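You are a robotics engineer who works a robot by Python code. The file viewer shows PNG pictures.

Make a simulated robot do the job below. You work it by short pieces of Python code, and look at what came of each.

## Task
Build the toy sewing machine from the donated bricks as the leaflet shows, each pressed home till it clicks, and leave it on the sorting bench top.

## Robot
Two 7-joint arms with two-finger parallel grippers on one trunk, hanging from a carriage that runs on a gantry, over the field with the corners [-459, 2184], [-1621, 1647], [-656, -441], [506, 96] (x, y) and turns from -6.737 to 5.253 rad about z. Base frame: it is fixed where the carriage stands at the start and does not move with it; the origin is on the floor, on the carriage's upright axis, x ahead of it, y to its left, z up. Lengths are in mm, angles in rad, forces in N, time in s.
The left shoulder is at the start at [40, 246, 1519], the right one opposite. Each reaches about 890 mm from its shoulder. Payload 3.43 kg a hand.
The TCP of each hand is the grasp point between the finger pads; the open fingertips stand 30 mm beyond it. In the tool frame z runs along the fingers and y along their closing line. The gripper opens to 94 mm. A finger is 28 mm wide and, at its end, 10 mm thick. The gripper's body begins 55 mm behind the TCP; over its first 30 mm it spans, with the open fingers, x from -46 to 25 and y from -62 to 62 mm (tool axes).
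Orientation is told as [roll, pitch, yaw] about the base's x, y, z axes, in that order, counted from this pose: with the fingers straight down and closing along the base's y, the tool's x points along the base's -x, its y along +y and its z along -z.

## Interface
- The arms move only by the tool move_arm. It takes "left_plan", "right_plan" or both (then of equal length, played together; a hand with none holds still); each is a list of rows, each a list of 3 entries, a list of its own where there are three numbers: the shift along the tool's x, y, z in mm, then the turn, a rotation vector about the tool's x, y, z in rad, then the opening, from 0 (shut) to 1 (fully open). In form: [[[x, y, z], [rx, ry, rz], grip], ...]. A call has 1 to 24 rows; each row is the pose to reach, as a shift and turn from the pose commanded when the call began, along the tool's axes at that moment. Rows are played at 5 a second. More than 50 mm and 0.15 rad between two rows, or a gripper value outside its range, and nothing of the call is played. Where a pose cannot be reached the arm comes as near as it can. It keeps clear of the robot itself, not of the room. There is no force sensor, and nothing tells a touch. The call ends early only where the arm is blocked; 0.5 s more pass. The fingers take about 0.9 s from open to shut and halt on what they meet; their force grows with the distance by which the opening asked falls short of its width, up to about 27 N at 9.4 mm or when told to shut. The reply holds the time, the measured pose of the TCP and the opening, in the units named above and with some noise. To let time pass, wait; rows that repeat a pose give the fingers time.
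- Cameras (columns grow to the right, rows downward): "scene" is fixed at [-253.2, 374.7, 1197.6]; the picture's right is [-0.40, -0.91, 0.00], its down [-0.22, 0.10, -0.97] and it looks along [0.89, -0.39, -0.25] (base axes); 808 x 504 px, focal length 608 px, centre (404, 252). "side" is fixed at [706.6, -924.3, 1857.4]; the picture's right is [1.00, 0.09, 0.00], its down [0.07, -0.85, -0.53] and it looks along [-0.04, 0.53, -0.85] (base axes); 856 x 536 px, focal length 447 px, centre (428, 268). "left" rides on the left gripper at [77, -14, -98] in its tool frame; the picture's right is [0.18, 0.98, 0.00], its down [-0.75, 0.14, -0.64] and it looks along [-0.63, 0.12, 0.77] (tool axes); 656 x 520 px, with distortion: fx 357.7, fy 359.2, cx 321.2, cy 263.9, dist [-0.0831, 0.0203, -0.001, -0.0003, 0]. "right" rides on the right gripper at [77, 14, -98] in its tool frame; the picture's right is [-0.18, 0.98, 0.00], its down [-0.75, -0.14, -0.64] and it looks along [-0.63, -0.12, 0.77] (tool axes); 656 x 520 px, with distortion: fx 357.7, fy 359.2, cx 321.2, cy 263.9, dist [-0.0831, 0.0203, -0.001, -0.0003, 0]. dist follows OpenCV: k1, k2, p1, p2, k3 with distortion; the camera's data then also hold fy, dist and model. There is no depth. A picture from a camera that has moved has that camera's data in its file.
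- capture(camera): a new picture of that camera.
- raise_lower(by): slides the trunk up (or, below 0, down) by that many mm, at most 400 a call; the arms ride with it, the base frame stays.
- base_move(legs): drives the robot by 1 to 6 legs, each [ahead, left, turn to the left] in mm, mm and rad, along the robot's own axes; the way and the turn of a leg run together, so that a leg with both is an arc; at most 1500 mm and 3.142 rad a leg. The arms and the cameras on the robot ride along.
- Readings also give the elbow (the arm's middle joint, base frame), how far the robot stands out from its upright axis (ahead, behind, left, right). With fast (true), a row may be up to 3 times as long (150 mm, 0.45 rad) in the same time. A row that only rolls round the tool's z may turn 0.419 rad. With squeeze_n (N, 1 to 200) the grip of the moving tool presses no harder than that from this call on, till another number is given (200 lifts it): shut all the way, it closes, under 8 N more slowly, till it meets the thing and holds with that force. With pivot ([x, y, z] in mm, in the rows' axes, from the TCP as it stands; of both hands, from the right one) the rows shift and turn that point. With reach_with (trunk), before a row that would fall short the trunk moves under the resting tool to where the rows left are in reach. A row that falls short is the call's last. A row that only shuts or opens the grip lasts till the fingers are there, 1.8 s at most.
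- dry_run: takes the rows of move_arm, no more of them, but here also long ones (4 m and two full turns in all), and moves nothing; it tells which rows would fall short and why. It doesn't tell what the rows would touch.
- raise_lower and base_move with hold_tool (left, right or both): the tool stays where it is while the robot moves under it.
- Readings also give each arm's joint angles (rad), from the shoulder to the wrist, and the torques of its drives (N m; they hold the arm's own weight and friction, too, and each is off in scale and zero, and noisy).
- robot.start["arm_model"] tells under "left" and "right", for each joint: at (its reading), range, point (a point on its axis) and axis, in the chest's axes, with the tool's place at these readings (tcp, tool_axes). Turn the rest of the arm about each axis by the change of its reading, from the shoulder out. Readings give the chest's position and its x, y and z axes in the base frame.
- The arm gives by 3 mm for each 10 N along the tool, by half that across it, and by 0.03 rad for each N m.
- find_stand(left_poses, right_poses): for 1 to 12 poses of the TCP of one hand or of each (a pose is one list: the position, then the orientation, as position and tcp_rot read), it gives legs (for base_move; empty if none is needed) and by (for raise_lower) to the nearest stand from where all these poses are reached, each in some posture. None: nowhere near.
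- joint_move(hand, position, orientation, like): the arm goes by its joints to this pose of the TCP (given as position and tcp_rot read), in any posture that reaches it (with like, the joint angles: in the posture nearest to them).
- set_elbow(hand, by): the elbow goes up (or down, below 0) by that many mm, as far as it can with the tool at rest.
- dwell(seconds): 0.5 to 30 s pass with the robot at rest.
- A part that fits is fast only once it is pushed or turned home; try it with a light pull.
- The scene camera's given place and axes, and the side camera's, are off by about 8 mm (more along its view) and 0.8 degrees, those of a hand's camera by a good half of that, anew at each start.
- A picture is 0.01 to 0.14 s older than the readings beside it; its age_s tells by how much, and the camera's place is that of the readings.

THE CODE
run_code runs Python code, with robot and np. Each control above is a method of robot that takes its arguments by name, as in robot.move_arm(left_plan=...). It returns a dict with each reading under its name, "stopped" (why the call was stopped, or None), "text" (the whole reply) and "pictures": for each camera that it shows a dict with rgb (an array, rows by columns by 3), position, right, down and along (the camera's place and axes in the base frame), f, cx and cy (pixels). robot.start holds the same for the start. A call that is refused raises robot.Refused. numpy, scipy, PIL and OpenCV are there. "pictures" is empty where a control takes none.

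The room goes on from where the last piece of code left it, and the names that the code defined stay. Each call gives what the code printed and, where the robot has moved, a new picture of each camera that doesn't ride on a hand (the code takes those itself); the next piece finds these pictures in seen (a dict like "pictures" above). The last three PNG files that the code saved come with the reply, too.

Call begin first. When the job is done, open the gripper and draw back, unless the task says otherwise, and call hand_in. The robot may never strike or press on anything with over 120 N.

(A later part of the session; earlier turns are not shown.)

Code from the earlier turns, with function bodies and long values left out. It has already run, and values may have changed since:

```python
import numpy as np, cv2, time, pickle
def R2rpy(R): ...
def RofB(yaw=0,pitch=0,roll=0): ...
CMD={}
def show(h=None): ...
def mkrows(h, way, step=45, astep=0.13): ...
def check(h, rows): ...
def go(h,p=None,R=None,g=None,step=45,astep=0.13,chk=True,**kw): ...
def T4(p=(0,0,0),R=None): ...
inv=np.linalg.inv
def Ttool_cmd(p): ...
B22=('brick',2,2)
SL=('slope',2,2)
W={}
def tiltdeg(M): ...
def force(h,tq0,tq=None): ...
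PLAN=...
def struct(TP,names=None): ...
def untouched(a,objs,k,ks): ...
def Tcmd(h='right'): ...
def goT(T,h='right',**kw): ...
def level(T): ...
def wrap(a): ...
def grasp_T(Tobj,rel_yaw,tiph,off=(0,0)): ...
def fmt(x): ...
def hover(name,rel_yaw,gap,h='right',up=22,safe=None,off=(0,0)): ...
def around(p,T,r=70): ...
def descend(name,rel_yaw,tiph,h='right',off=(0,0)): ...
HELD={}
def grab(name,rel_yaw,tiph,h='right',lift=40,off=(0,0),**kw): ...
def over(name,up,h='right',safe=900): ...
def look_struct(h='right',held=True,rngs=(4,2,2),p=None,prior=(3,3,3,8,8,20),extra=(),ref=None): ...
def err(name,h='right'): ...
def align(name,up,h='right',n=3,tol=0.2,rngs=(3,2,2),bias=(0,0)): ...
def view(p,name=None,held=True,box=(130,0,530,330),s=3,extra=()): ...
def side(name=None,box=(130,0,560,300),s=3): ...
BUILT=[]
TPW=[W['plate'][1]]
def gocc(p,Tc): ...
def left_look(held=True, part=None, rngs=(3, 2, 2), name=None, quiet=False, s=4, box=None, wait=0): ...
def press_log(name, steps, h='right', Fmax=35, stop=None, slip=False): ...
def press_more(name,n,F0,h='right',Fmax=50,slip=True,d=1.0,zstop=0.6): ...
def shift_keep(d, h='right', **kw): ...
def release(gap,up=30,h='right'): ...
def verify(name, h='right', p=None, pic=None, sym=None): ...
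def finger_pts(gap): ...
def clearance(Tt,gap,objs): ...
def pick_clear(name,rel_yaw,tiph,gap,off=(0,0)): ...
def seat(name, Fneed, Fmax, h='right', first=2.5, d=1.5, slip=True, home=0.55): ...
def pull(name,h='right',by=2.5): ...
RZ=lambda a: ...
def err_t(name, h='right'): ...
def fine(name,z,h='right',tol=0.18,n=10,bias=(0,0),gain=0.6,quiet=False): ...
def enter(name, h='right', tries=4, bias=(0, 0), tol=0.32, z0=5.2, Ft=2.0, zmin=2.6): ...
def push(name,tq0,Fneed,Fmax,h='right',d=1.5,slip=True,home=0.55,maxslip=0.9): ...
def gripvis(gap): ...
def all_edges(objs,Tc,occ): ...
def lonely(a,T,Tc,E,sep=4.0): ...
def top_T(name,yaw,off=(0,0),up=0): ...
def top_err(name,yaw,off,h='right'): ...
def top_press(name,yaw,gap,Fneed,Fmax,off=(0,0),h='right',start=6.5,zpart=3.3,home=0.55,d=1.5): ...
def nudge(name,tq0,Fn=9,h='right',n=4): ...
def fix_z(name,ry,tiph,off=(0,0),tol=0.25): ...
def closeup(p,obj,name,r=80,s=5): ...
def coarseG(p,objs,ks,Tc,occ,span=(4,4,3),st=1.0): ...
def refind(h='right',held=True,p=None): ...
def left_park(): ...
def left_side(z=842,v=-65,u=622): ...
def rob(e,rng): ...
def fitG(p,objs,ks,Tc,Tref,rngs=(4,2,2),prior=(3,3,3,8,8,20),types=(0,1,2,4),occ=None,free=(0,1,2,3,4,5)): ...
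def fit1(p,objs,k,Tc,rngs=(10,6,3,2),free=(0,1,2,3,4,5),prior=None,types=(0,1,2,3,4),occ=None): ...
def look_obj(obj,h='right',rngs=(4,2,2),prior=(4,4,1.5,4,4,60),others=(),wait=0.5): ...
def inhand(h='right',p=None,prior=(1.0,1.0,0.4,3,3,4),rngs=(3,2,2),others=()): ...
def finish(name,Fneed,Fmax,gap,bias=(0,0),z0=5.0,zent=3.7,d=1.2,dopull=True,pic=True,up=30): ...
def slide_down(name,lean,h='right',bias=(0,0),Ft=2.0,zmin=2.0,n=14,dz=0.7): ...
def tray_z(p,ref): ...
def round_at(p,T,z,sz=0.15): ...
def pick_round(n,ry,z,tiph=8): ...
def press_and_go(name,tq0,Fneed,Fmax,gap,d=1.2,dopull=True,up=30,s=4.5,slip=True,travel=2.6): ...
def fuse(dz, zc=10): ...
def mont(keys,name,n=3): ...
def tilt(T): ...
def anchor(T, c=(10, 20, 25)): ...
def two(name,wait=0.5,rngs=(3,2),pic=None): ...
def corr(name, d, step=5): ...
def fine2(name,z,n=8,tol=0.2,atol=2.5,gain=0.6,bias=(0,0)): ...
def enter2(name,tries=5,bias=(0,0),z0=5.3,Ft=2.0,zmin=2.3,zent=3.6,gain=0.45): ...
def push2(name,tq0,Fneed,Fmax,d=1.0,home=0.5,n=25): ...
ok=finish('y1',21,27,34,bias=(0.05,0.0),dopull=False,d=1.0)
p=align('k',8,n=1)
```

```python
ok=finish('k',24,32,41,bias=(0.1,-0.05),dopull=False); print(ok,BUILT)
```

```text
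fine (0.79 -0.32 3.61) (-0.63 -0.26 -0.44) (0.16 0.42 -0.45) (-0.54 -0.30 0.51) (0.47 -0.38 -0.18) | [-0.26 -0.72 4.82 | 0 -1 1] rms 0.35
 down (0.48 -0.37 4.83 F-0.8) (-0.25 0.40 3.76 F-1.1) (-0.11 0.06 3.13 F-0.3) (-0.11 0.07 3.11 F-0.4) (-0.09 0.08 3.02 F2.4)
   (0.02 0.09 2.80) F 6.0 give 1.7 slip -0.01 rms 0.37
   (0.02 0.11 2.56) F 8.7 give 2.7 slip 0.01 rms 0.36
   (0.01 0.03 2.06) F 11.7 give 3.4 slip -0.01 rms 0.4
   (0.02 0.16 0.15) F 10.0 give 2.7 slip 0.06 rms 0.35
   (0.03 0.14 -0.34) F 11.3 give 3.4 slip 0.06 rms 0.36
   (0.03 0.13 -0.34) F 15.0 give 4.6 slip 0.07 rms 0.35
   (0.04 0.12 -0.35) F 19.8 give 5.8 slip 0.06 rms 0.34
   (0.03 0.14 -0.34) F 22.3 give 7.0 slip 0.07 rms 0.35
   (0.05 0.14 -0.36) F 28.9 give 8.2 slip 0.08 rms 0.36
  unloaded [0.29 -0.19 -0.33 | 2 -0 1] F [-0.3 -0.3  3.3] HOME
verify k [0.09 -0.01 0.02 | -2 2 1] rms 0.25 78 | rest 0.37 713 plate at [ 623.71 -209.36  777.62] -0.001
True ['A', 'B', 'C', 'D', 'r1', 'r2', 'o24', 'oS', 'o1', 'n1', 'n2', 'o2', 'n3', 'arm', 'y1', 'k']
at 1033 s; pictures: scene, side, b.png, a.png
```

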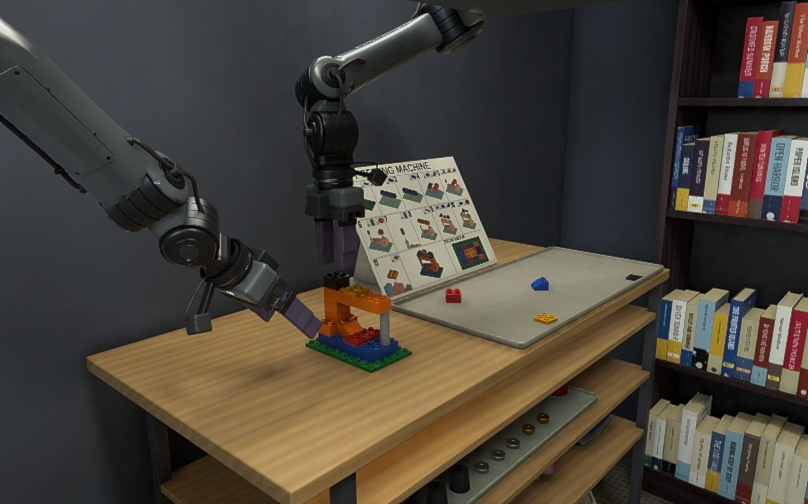

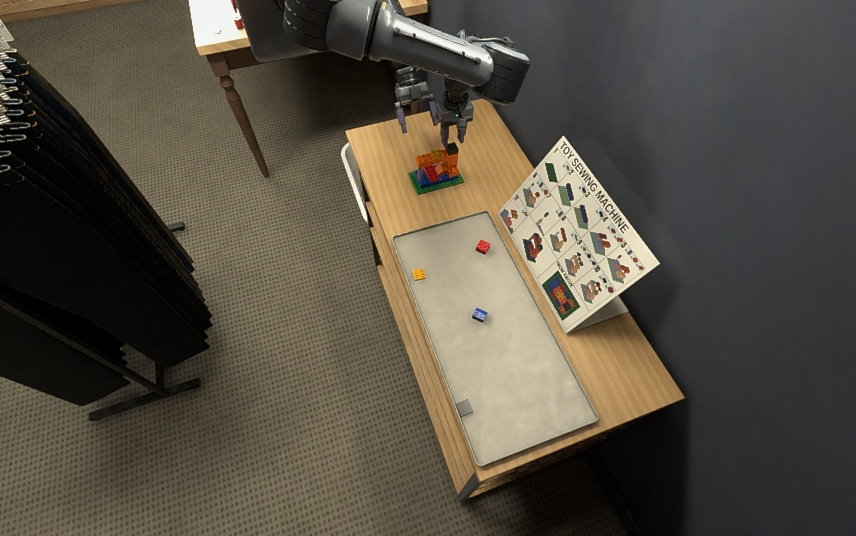

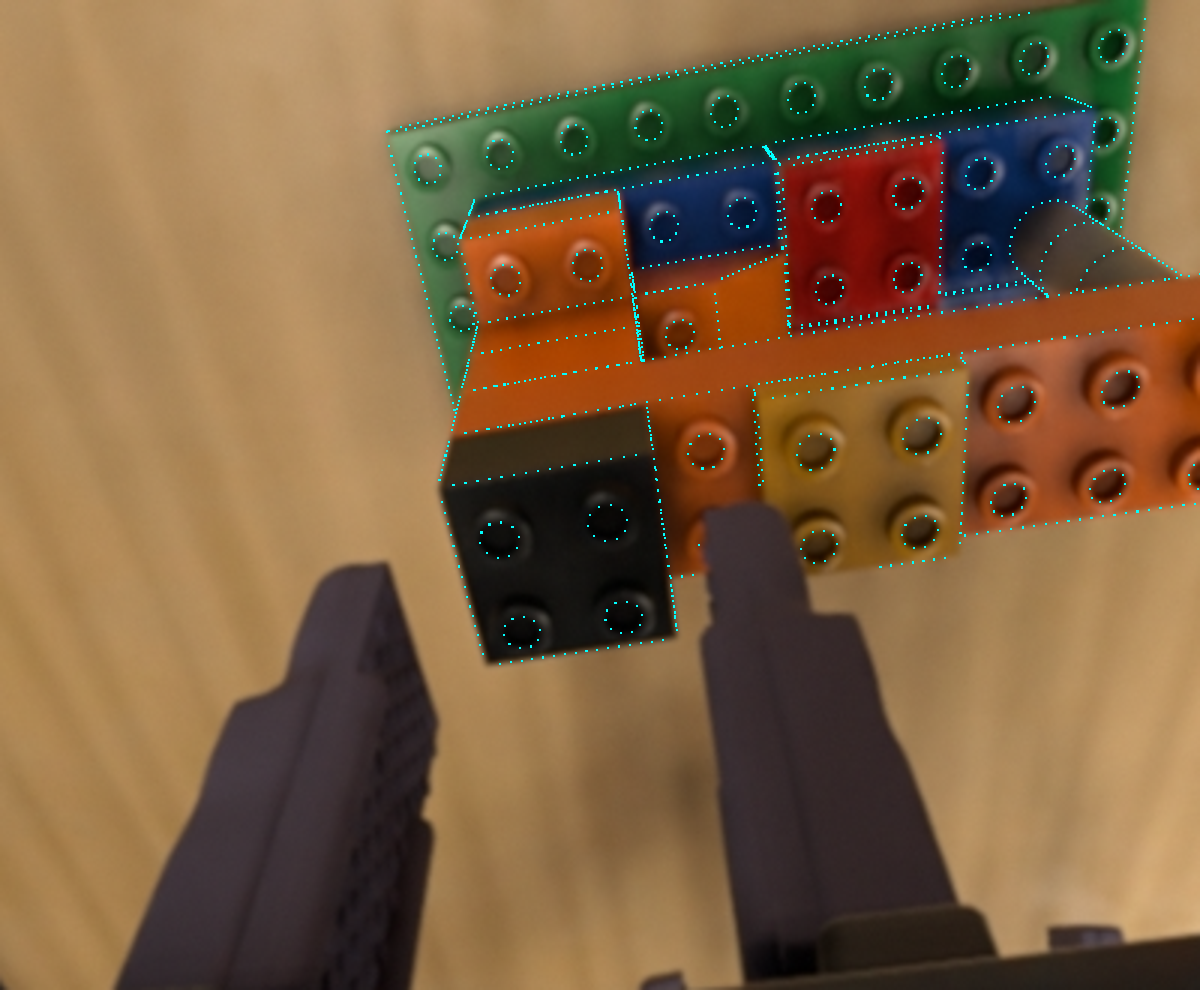

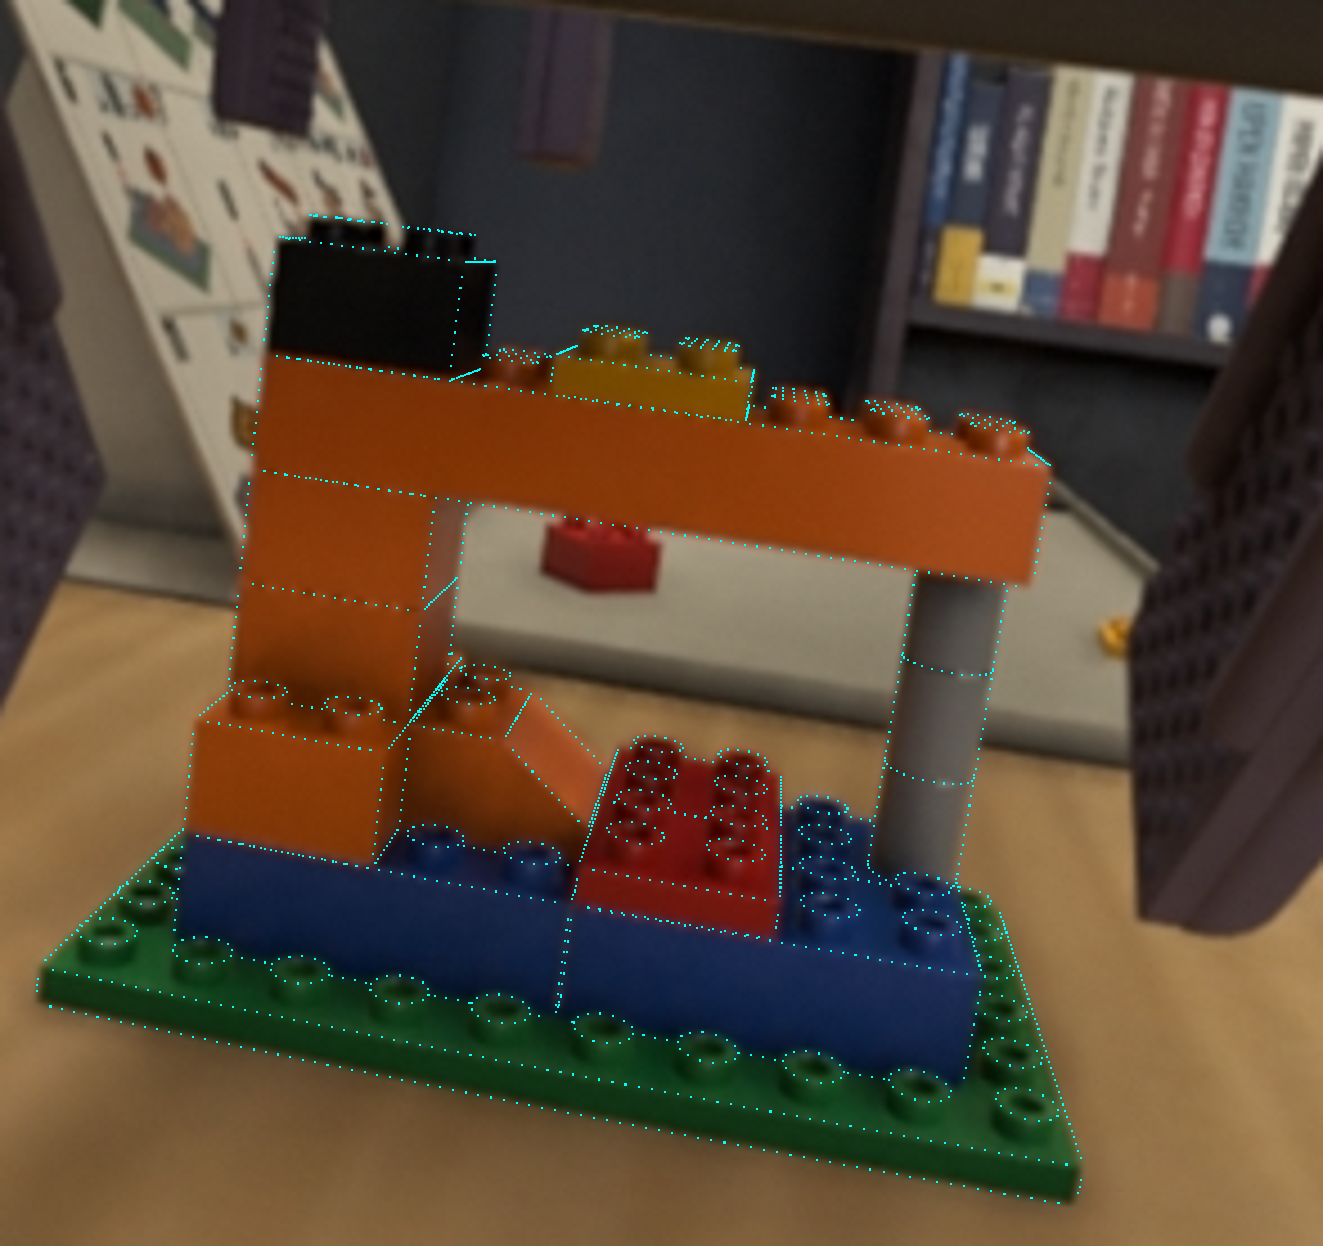

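```python
p=hover('bluS',np.pi,46,safe=985); closeup(p,W['bluS'],'c.png')
```

```text
hover bluS [ 563.3  -709.24  784.56] -2.377 moved [1.58 2.40 3.06 | 2 2 21] rms 0.4 114
at 1037 s; pictures: scene, side, c.png
```

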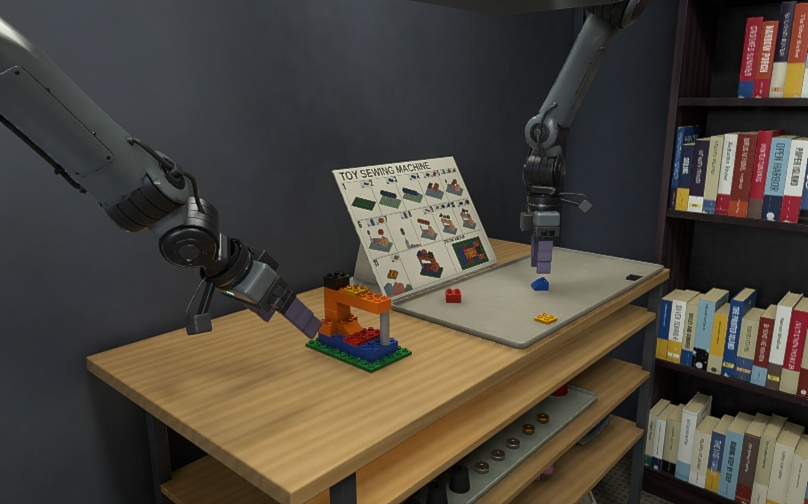

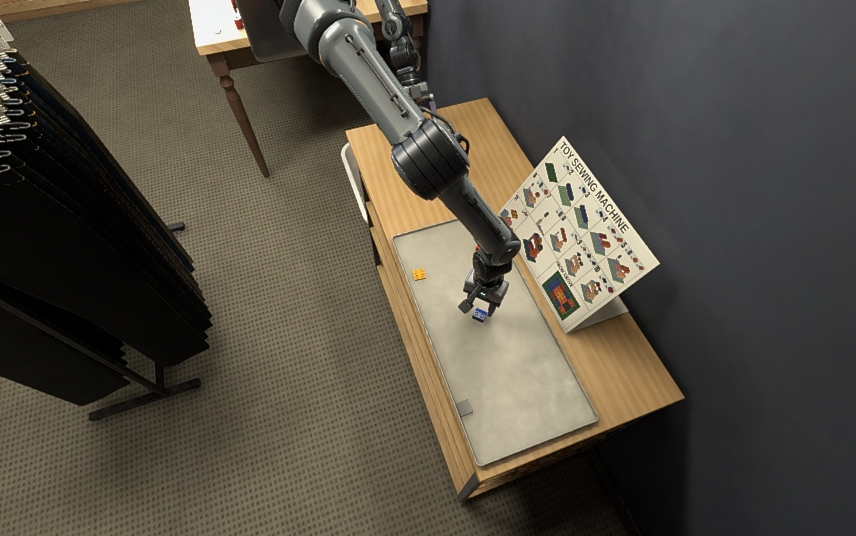

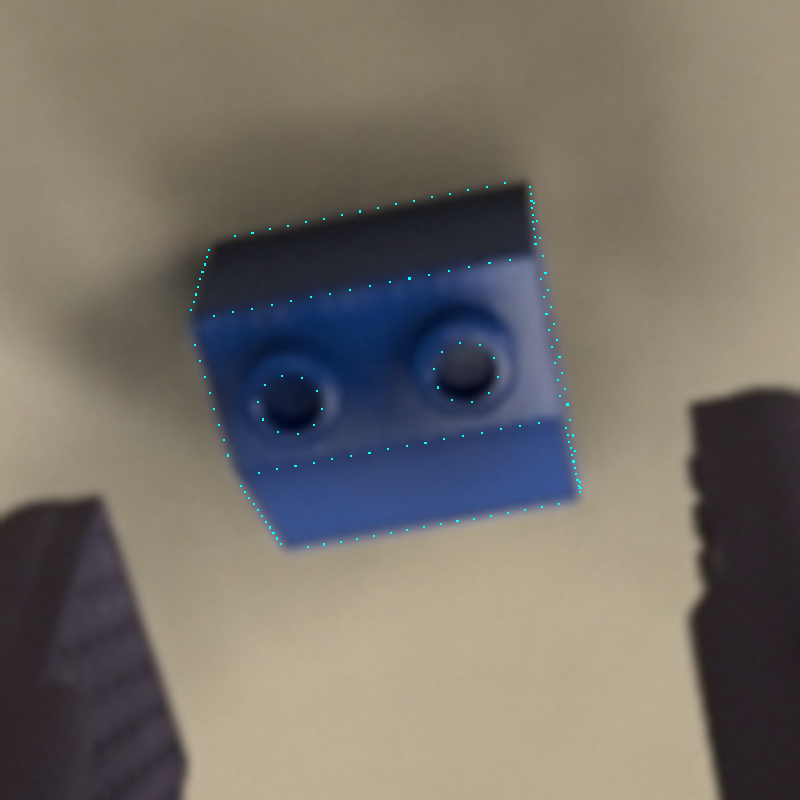

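```python
p=descend('bluS',np.pi,6); fix_z('bluS',np.pi,6,tol=0.5)
p=grab('bluS',np.pi,6,lift=60); W.pop('bluS'); closeup(p,(SL,Ttool_cmd(p)@HELD['M']),'c.png')
go('right',[560,-600,985],RofB(1.57),step=35,astep=0.11)
tg=TPW[0]@PLAN['bS'][1]@T4((0,0,16))@inv(HELD['M'])
print(tg[:3,3],R2rpy(tg[:3,:3]))
print(check('right',mkrows('right',[([tg[0,3],tg[1,3],985],tg[:3,:3],None),(tg[:3,3]-[0,0,25],None,None)])))
```

```text
at grasp: tool off by [-0.46 -0.47 -0.01 | 0 0 2] rms 0.34 110
in hand vs ideal [0.48 -0.02 -0.11 | 0 2 4] rms 0.26 79 gap 30.7
[ 574.78 -208.92  932.71] [0.   0.   3.14]
every row is in reach
at 1046 s; pictures: scene, side, c.png
```

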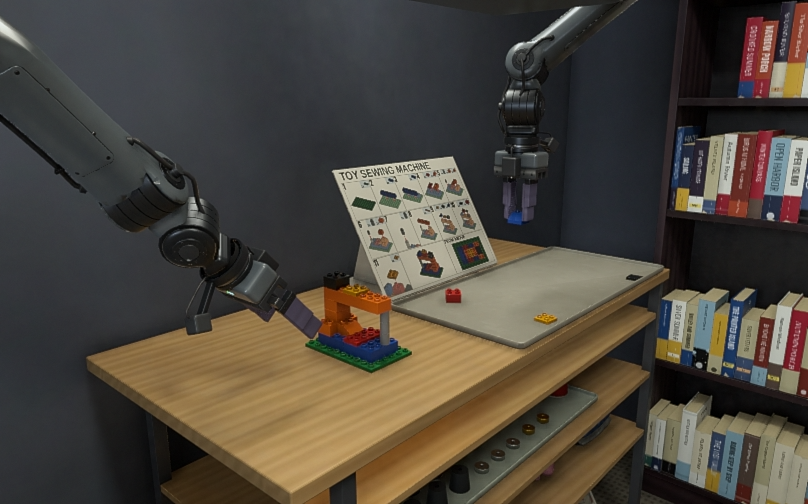

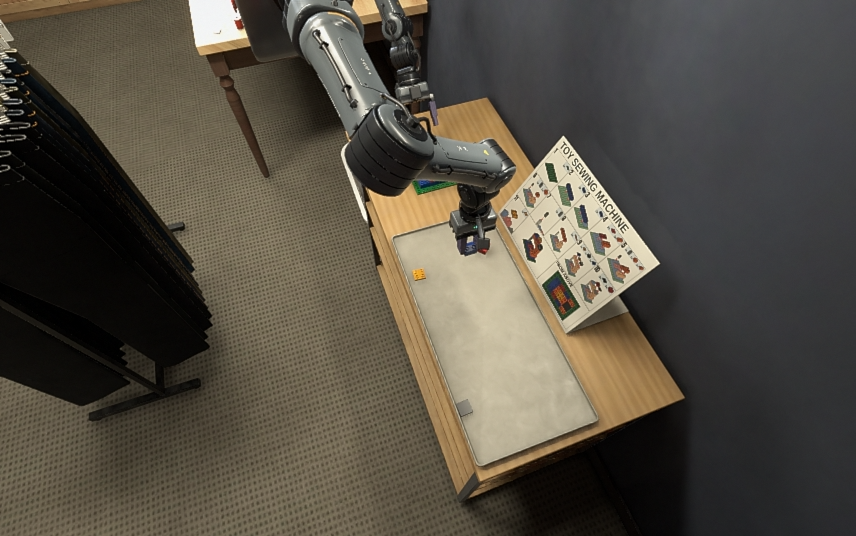

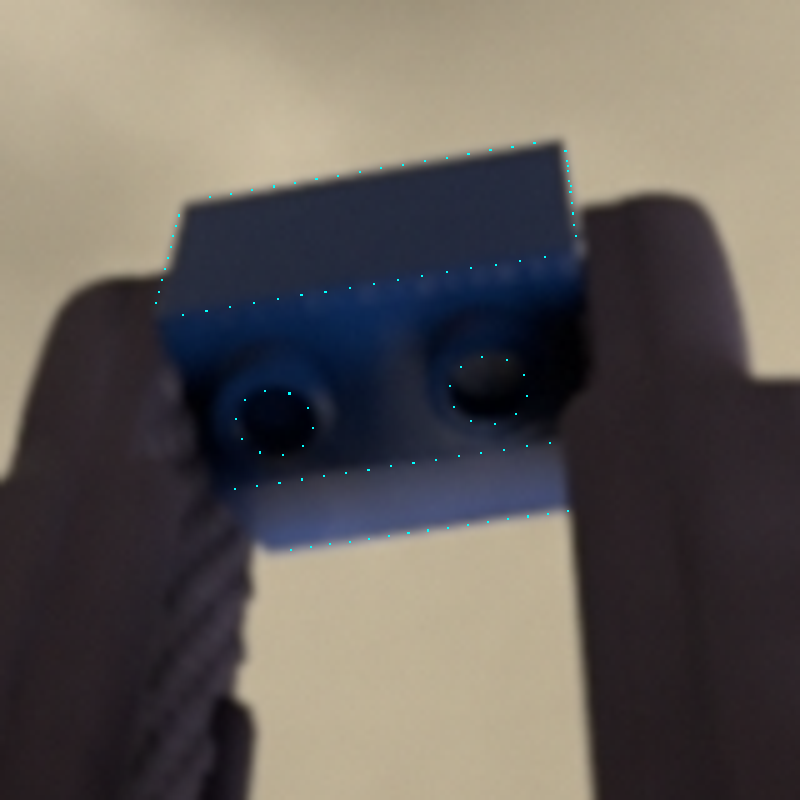

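```python
over('bS',18,safe=985); p=refind(); p=align('bS',8,n=2); view(p,'b.png'); pl,o=left_look(name='a.png',s=4.5,rngs=(4,3,2))
print(err_t('bS'),tilt(TPW[0])); show('right')
```

```text
refind [0. 0. 0.] rms 0.37 446 [ 623.72 -209.29  777.66] -0.001
 align [-0.25 0.25 17.91 | -3 -2 0] rms 0.37 447
 align [-0.09 0.26 7.69 | -3 -2 0] rms 0.36 447
 align [-0.06 0.24 7.75 | 4 4 0] rms 0.36 444
 side view: part differs by [0.07 0.00 -0.45 | -0 2 0] rms 0.48 18 | struct rms 0.53 1616
[0.11 0.09 7.75] [-0.7 -1.7 -1.8]
right pos [ 576.4  -209.49  926.2 ] rpy [-0.005, -0.005, 3.132] gap 30.7 cmd-meas [-1.12 -0.14 -1.09] q [1.176, 0.403, -2.03, 1.92, -1.093, -0.539, -0.093]
at 1053 s; pictures: scene, side, b.png, a.png
```

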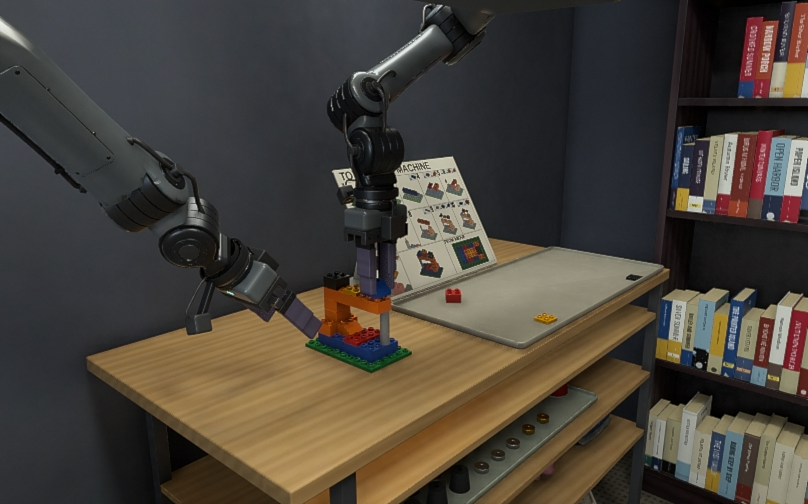

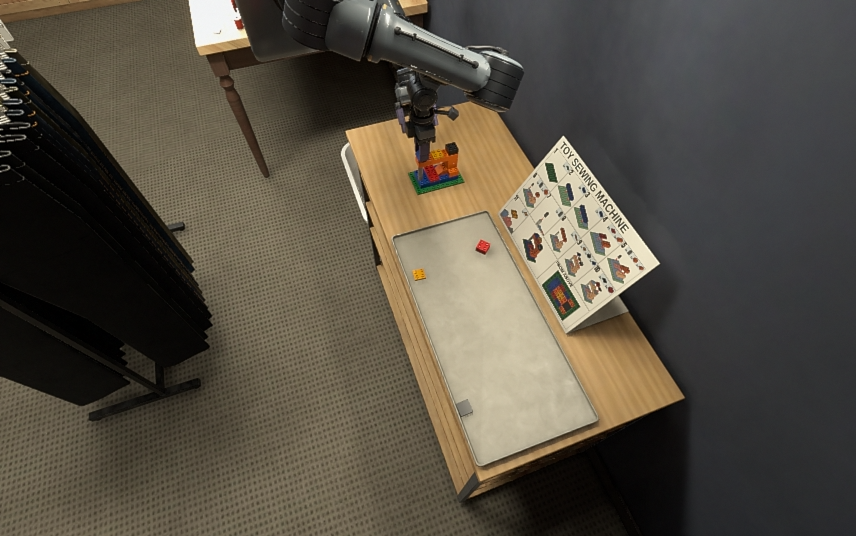

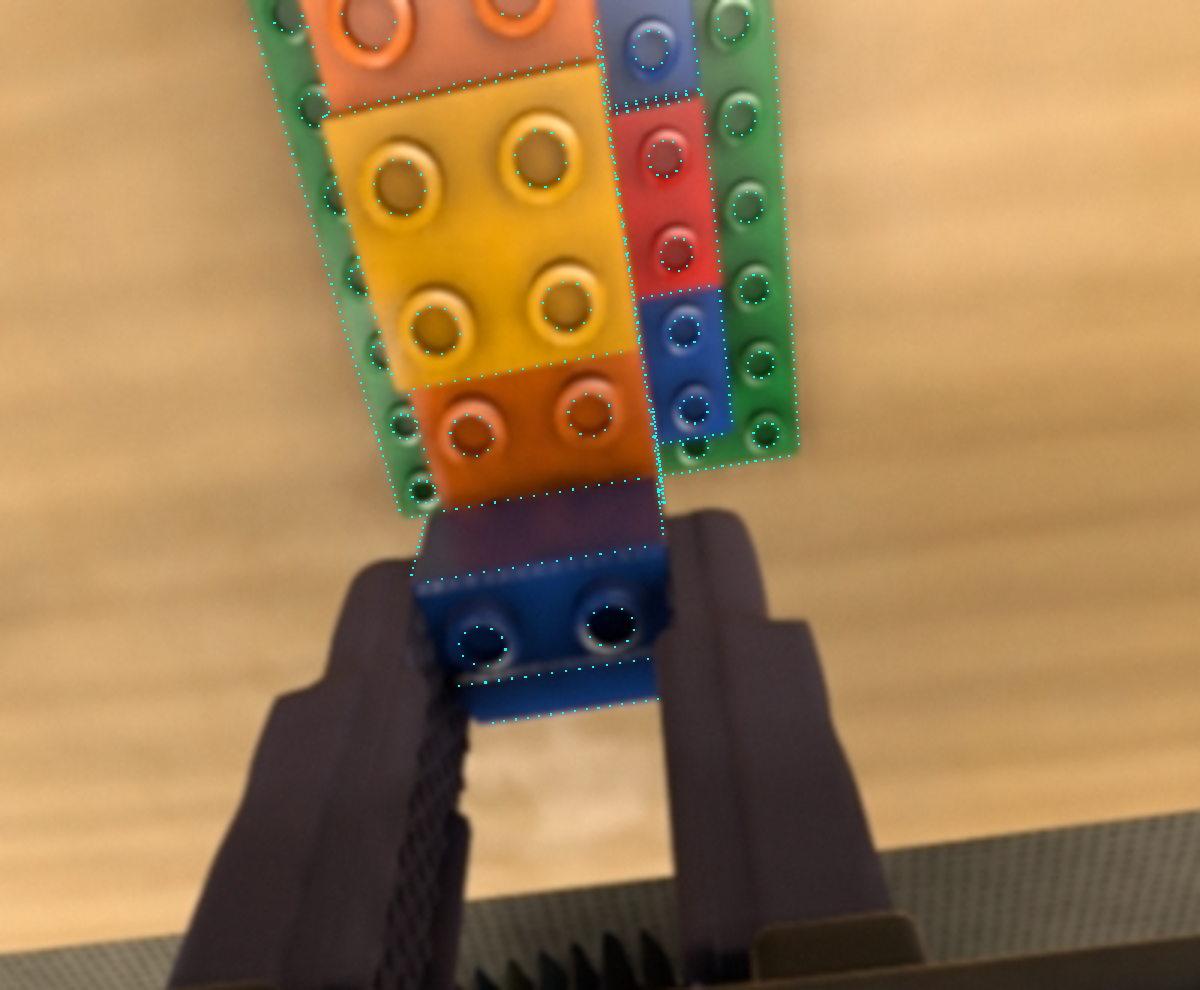

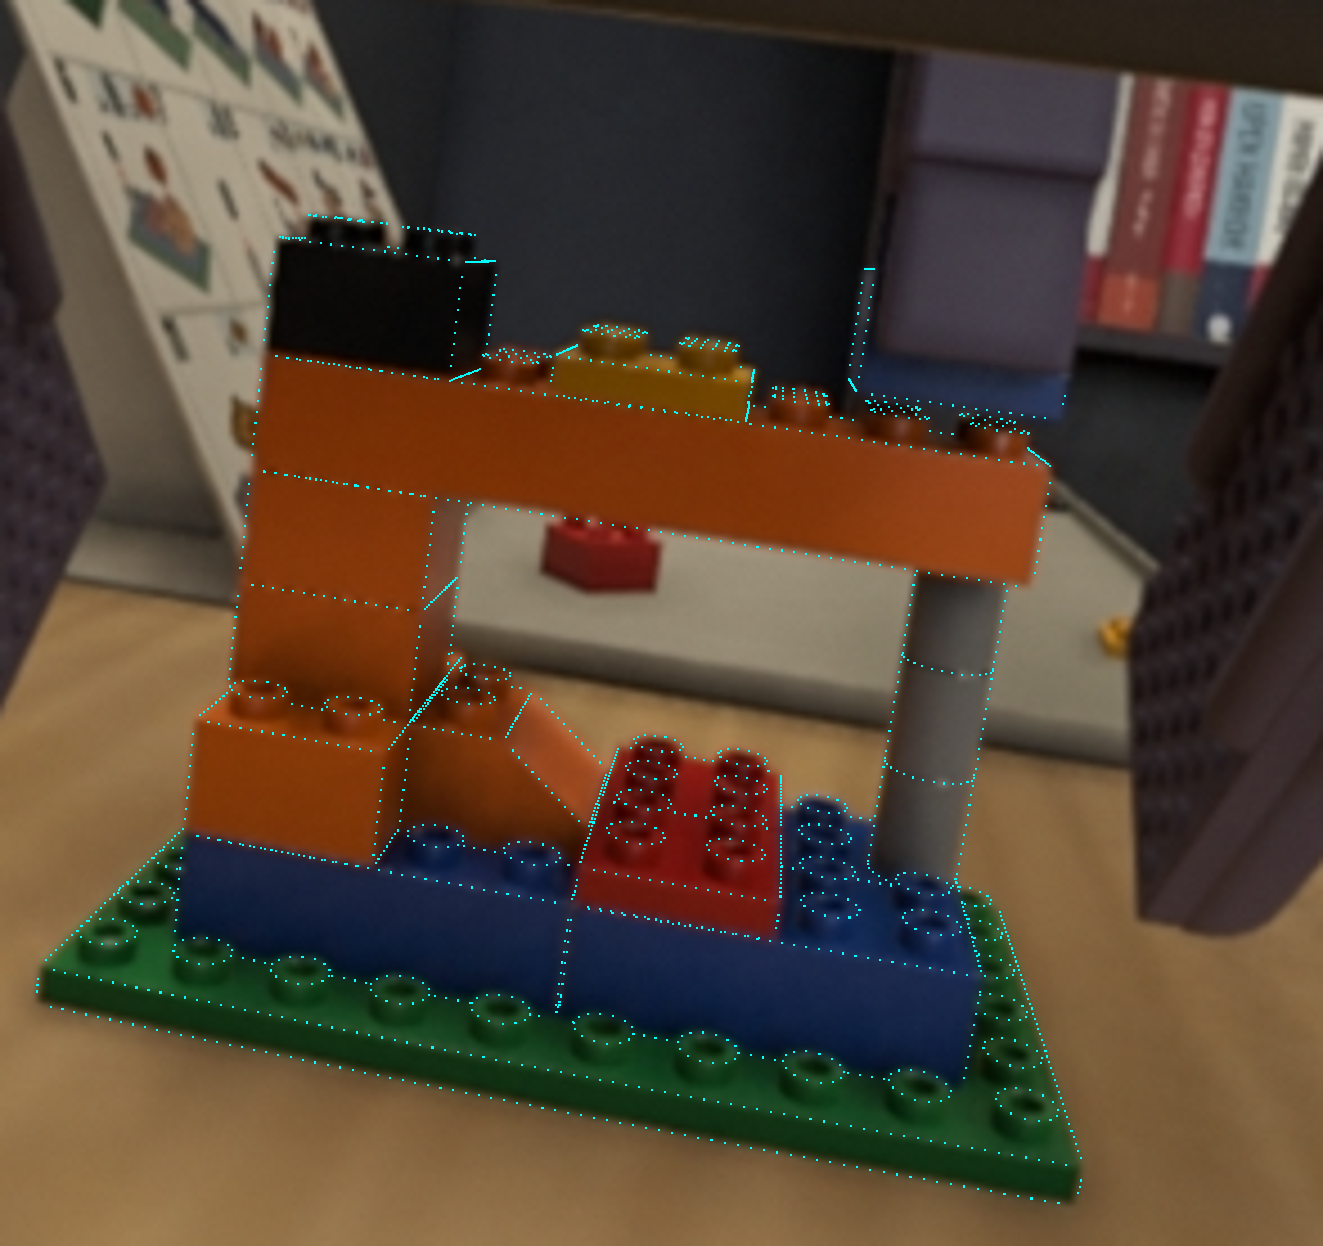

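```python
tq0,F=enter('bS',bias=(0.05,0.0),z0=5.2,zmin=1.5); print(err_t('bS'),F)
pl,o=left_look(name='a.png',s=4.5,rngs=(3,2))
```

```text
fine (0.03 0.13 2.55) (0.00 0.19 0.55) | [-0.11 0.34 5.75 | 4 4 0] rms 0.38
 down (-0.01 0.18 4.64 F0.0) (0.05 0.11 4.70 F0.1) (0.29 -0.17 4.06 F0.9) (0.28 -0.18 4.04 F1.1) (0.28 -0.17 3.93 F3.9)
[ 0.33 -0.17  3.93] [-0.82  0.22  3.94]
 side view: part differs by [0.18 -0.00 -0.34 | -0 -0 -0] rms 0.21 10 | struct rms 0.53 1585
at 1060 s; pictures: scene, side, a.png
```

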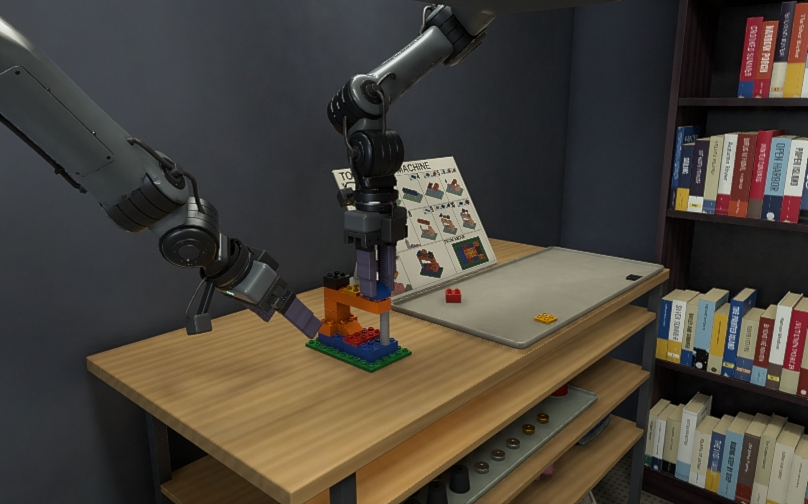

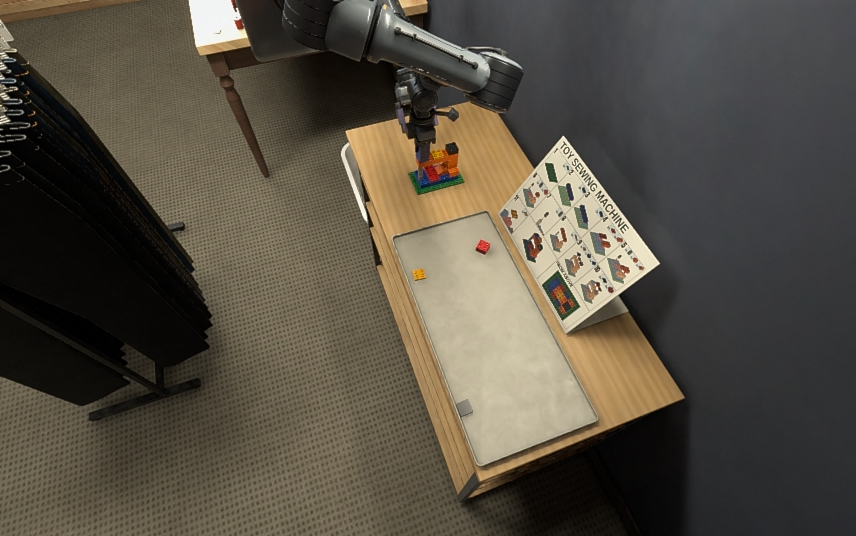

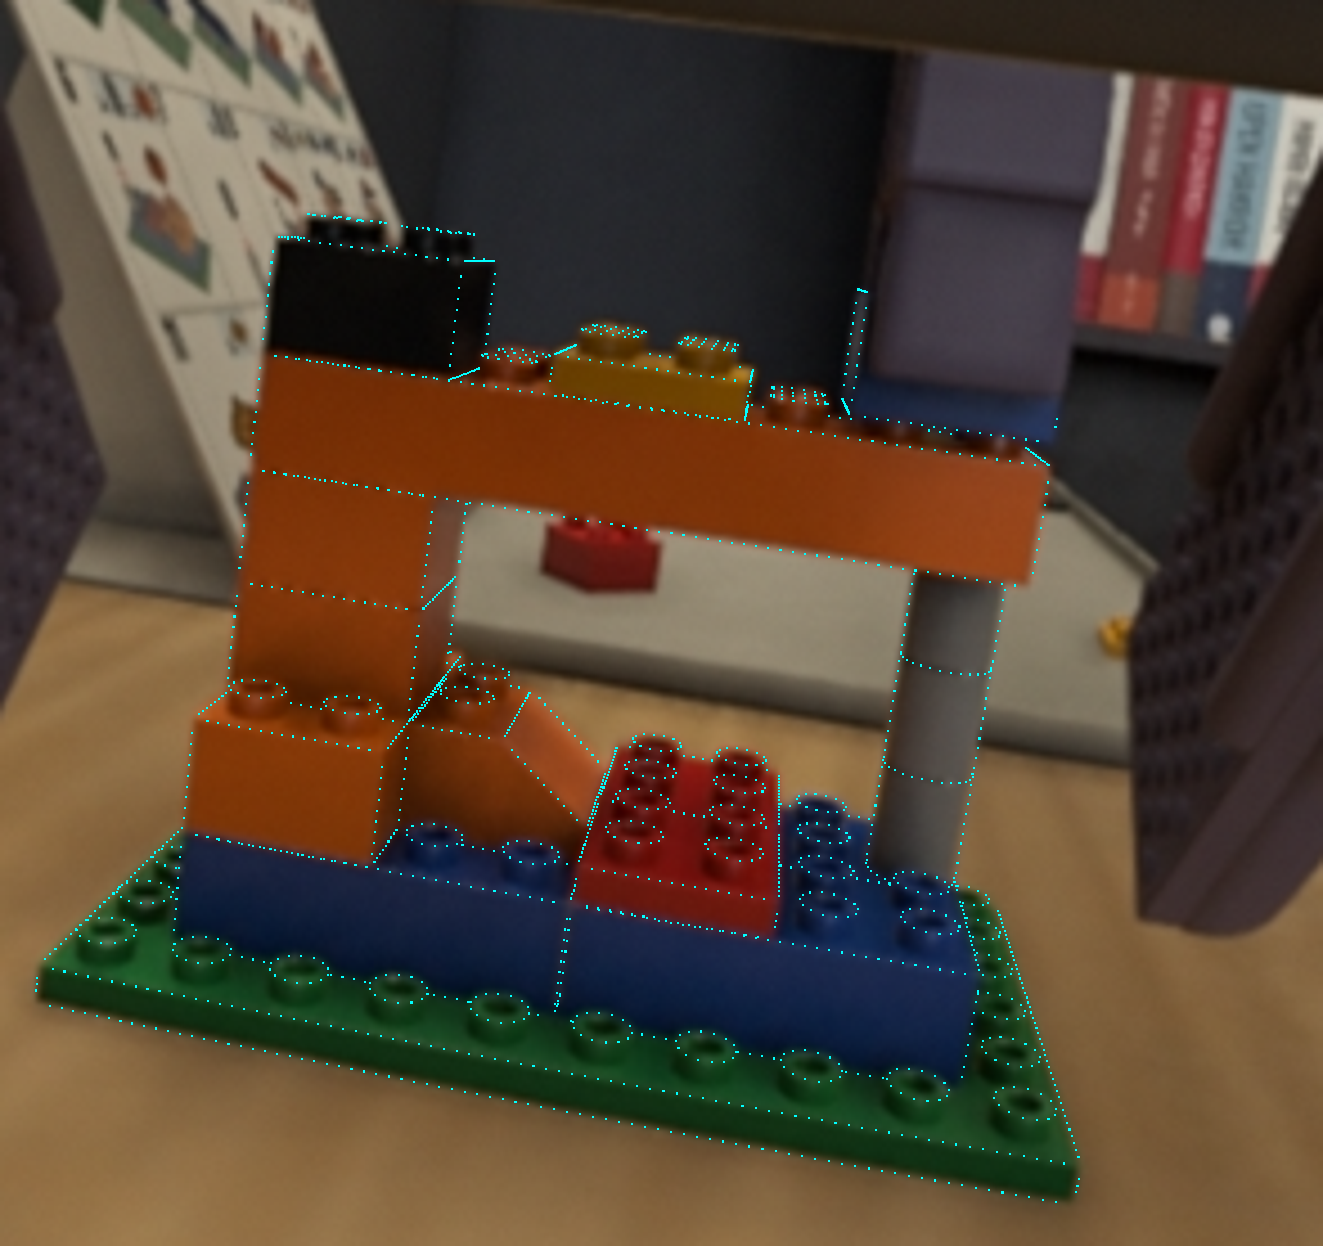

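```python
for i in range(4):
    go('right',CMD['right'][0]-[0,0,0.9],None,chk=False); p,a=look_struct(rngs=(4,2)); F=force('right',tq0); pl,o=left_look(rngs=(3,2),quiet=True)
    print('(%.2f %.2f %.2f)'%tuple(err_t('bS')),'F %.1f'%F[2],fmt(o),TPW[0][2,3])
    if F[2]>10: break
```

```text
(0.33 -0.15 3.64) F 6.4 [0.27 -0.00 -0.30 | -0 -0 -0] 775.9395978607557
(0.33 -0.12 3.32) F 10.1 [0.19 -0.00 -0.25 | -0 -1 -0] 775.3688875605967
at 1062 s; pictures: scene, side
```

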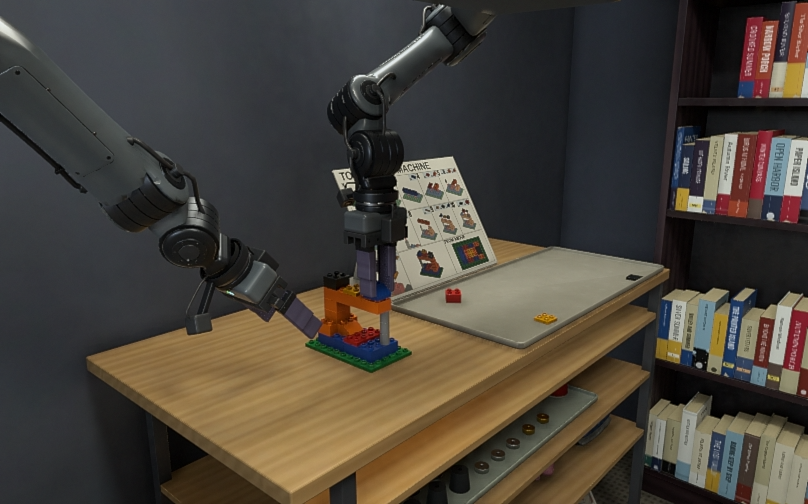

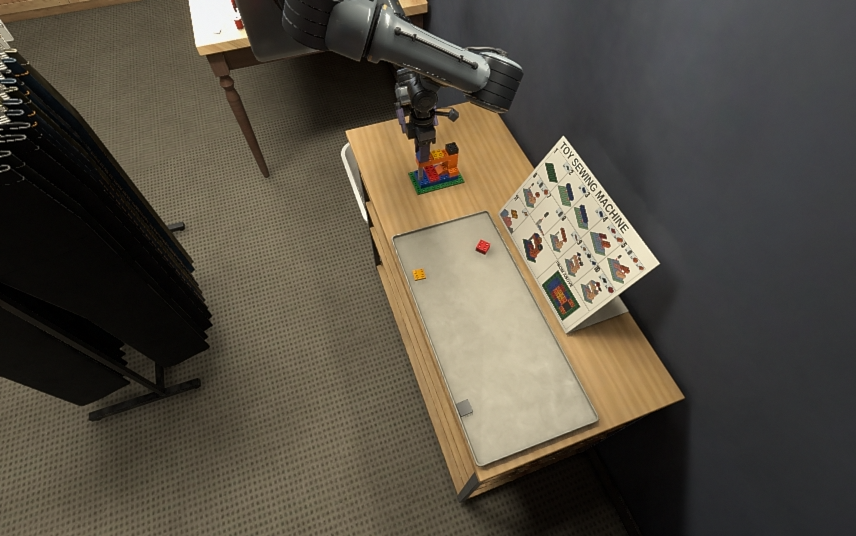

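```python
ok=press_and_go('bS',tq0,21,27,46,d=1.0,dopull=False,travel=2.2); print(ok,BUILT)
```

```text
(0.34 -0.12 3.35) F 11.3 give 4.0 slip -0.05 rms 0.38
   (0.34 -0.13 2.00) F 11.3 give 3.6 slip -0.06 rms 0.37
   (0.32 -0.14 0.77) F 10.0 give 3.4 slip -0.07 rms 0.38
   (0.33 -0.13 0.72) F 14.8 give 4.4 slip -0.07 rms 0.39
   (0.31 -0.12 0.56) F 17.5 give 5.3 slip -0.06 rms 0.39
   (0.30 -0.12 0.51) F 21.8 give 6.3 slip -0.07 rms 0.39
  unloaded [0.18 0.02 0.71 | 1 3 1] F [ 0.1 -0.2  1.4] HOME
verify bS [-0.08 -0.06 0.37 | 5 9 2] rms 0.31 115 | rest 0.4 423 plate at [ 624.19 -209.13  777.95] -0.002
True ['A', 'B', 'C', 'D', 'r1', 'r2', 'o24', 'oS', 'o1', 'n1', 'n2', 'o2', 'n3', 'arm', 'y1', 'k', 'bS']
at 1072 s; pictures: scene, side, b.png, a.png
```

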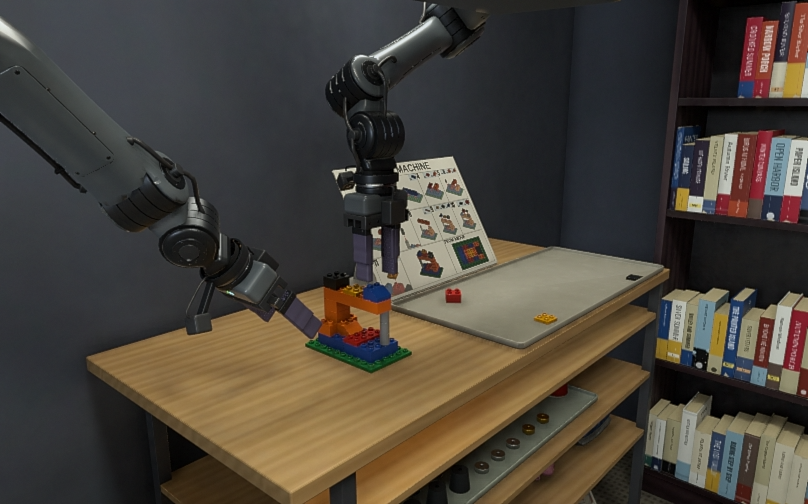

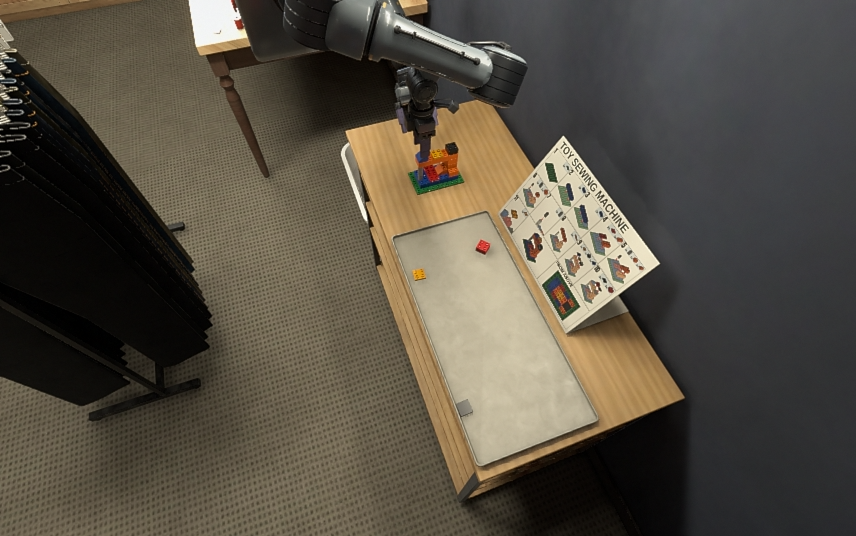

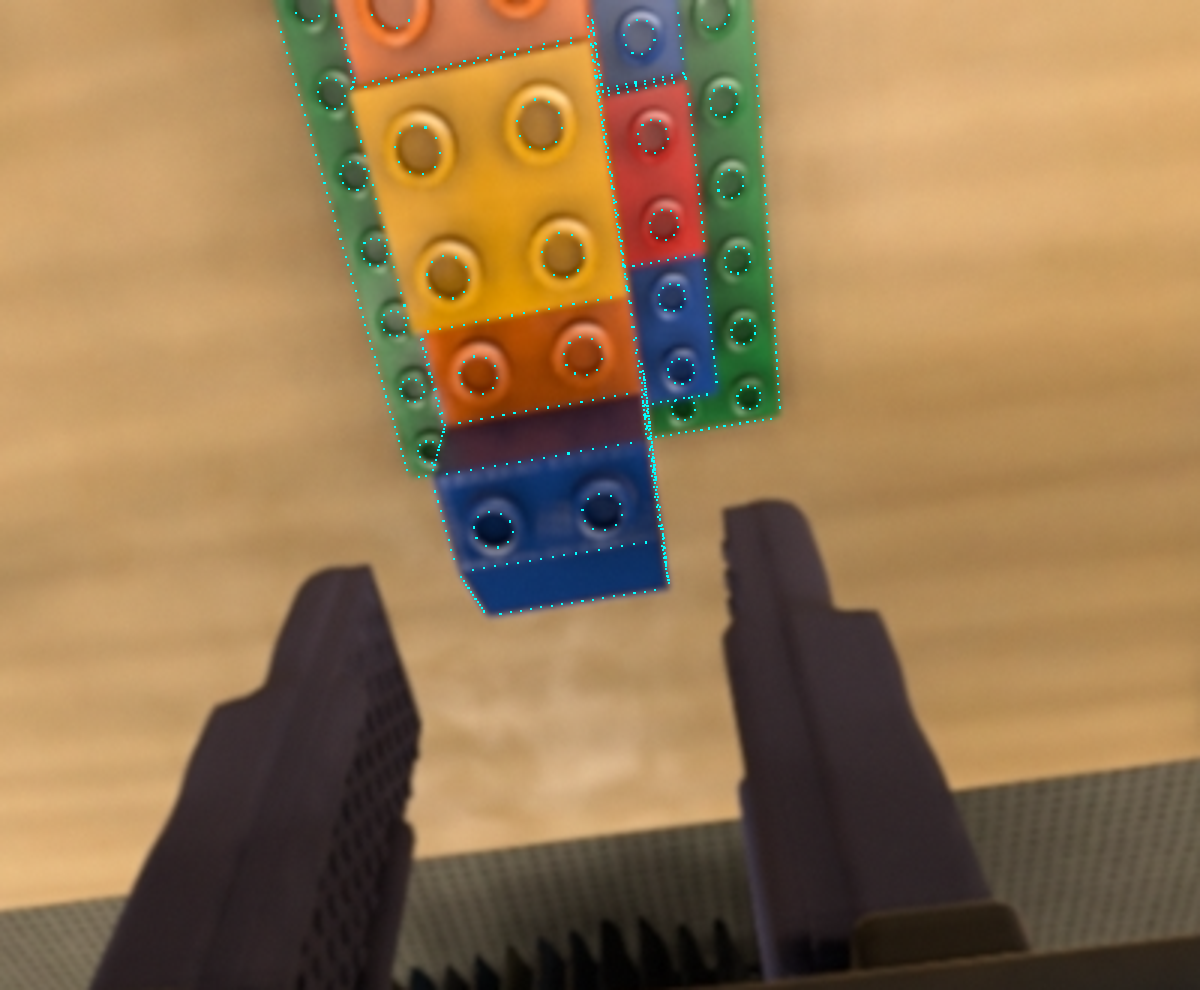

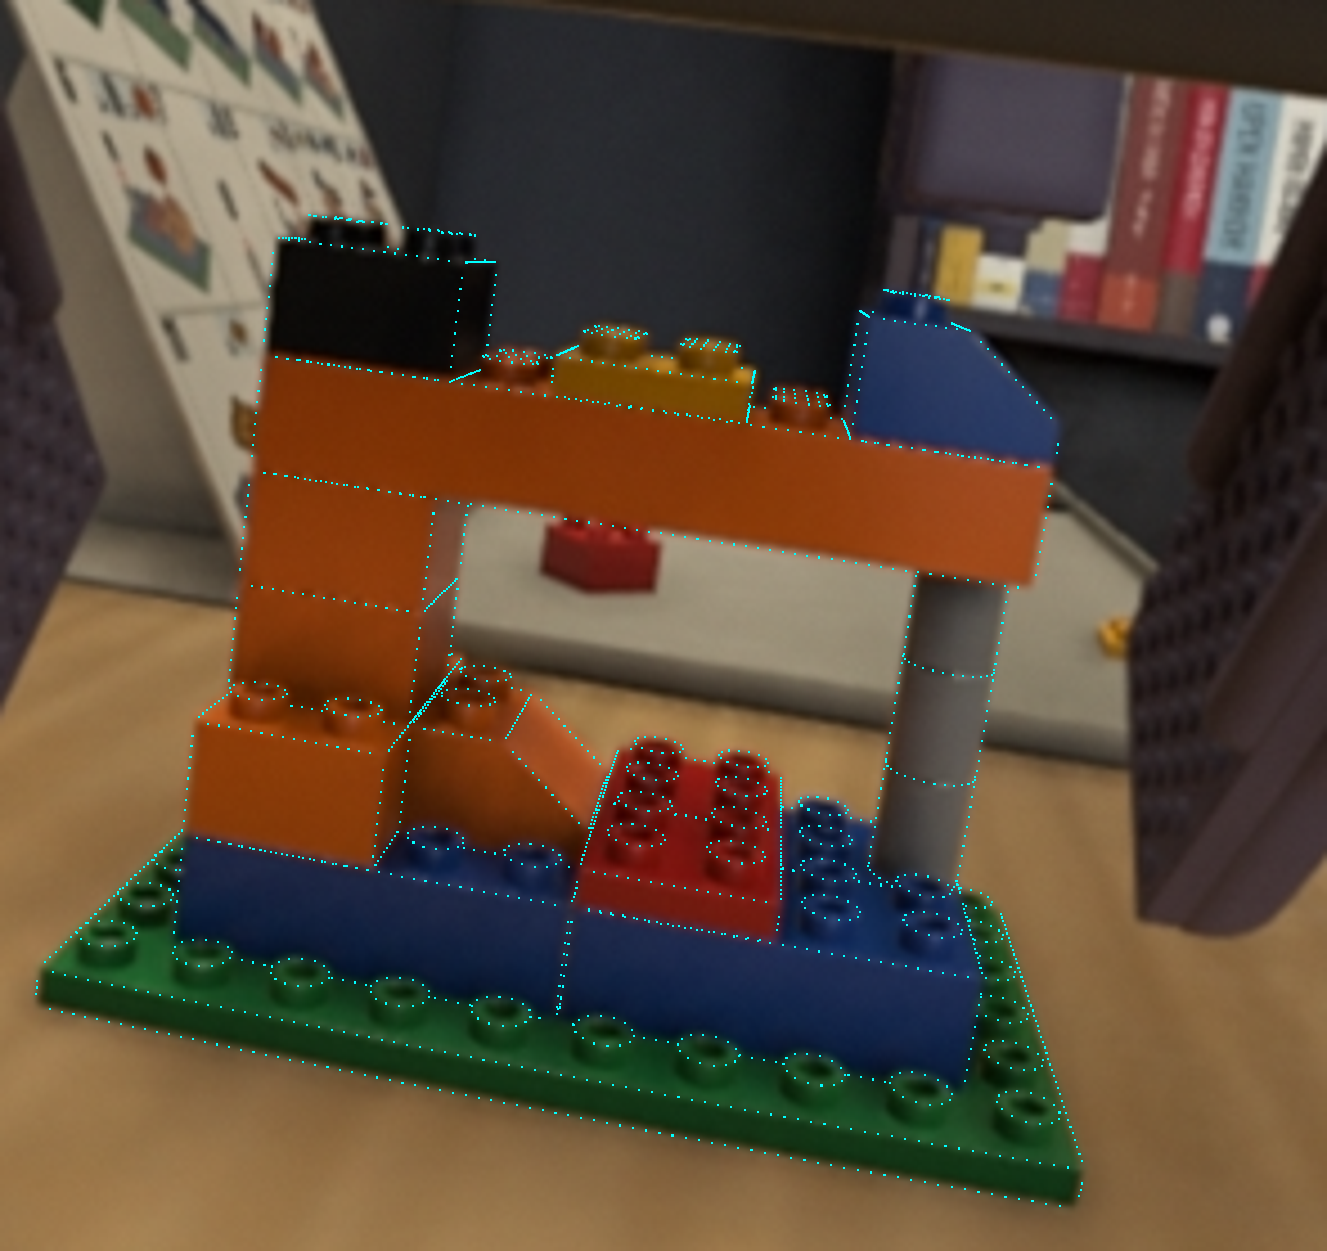

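```python
go('right',[CMD['right'][0][0],CMD['right'][0][1],990],step=25)
go('right',[600,-380,990],RofB(1.8),step=35,astep=0.11)
p=hover('redB',0,46,safe=960); closeup(p,W['redB'],'c.png')
```

```text
hover redB [ 654.8  -514.1   782.51] 0.711 moved [-0.94 -1.84 1.01 | 0 -2 -15] rms 0.17 118
at 1080 s; pictures: scene, side, c.png
```

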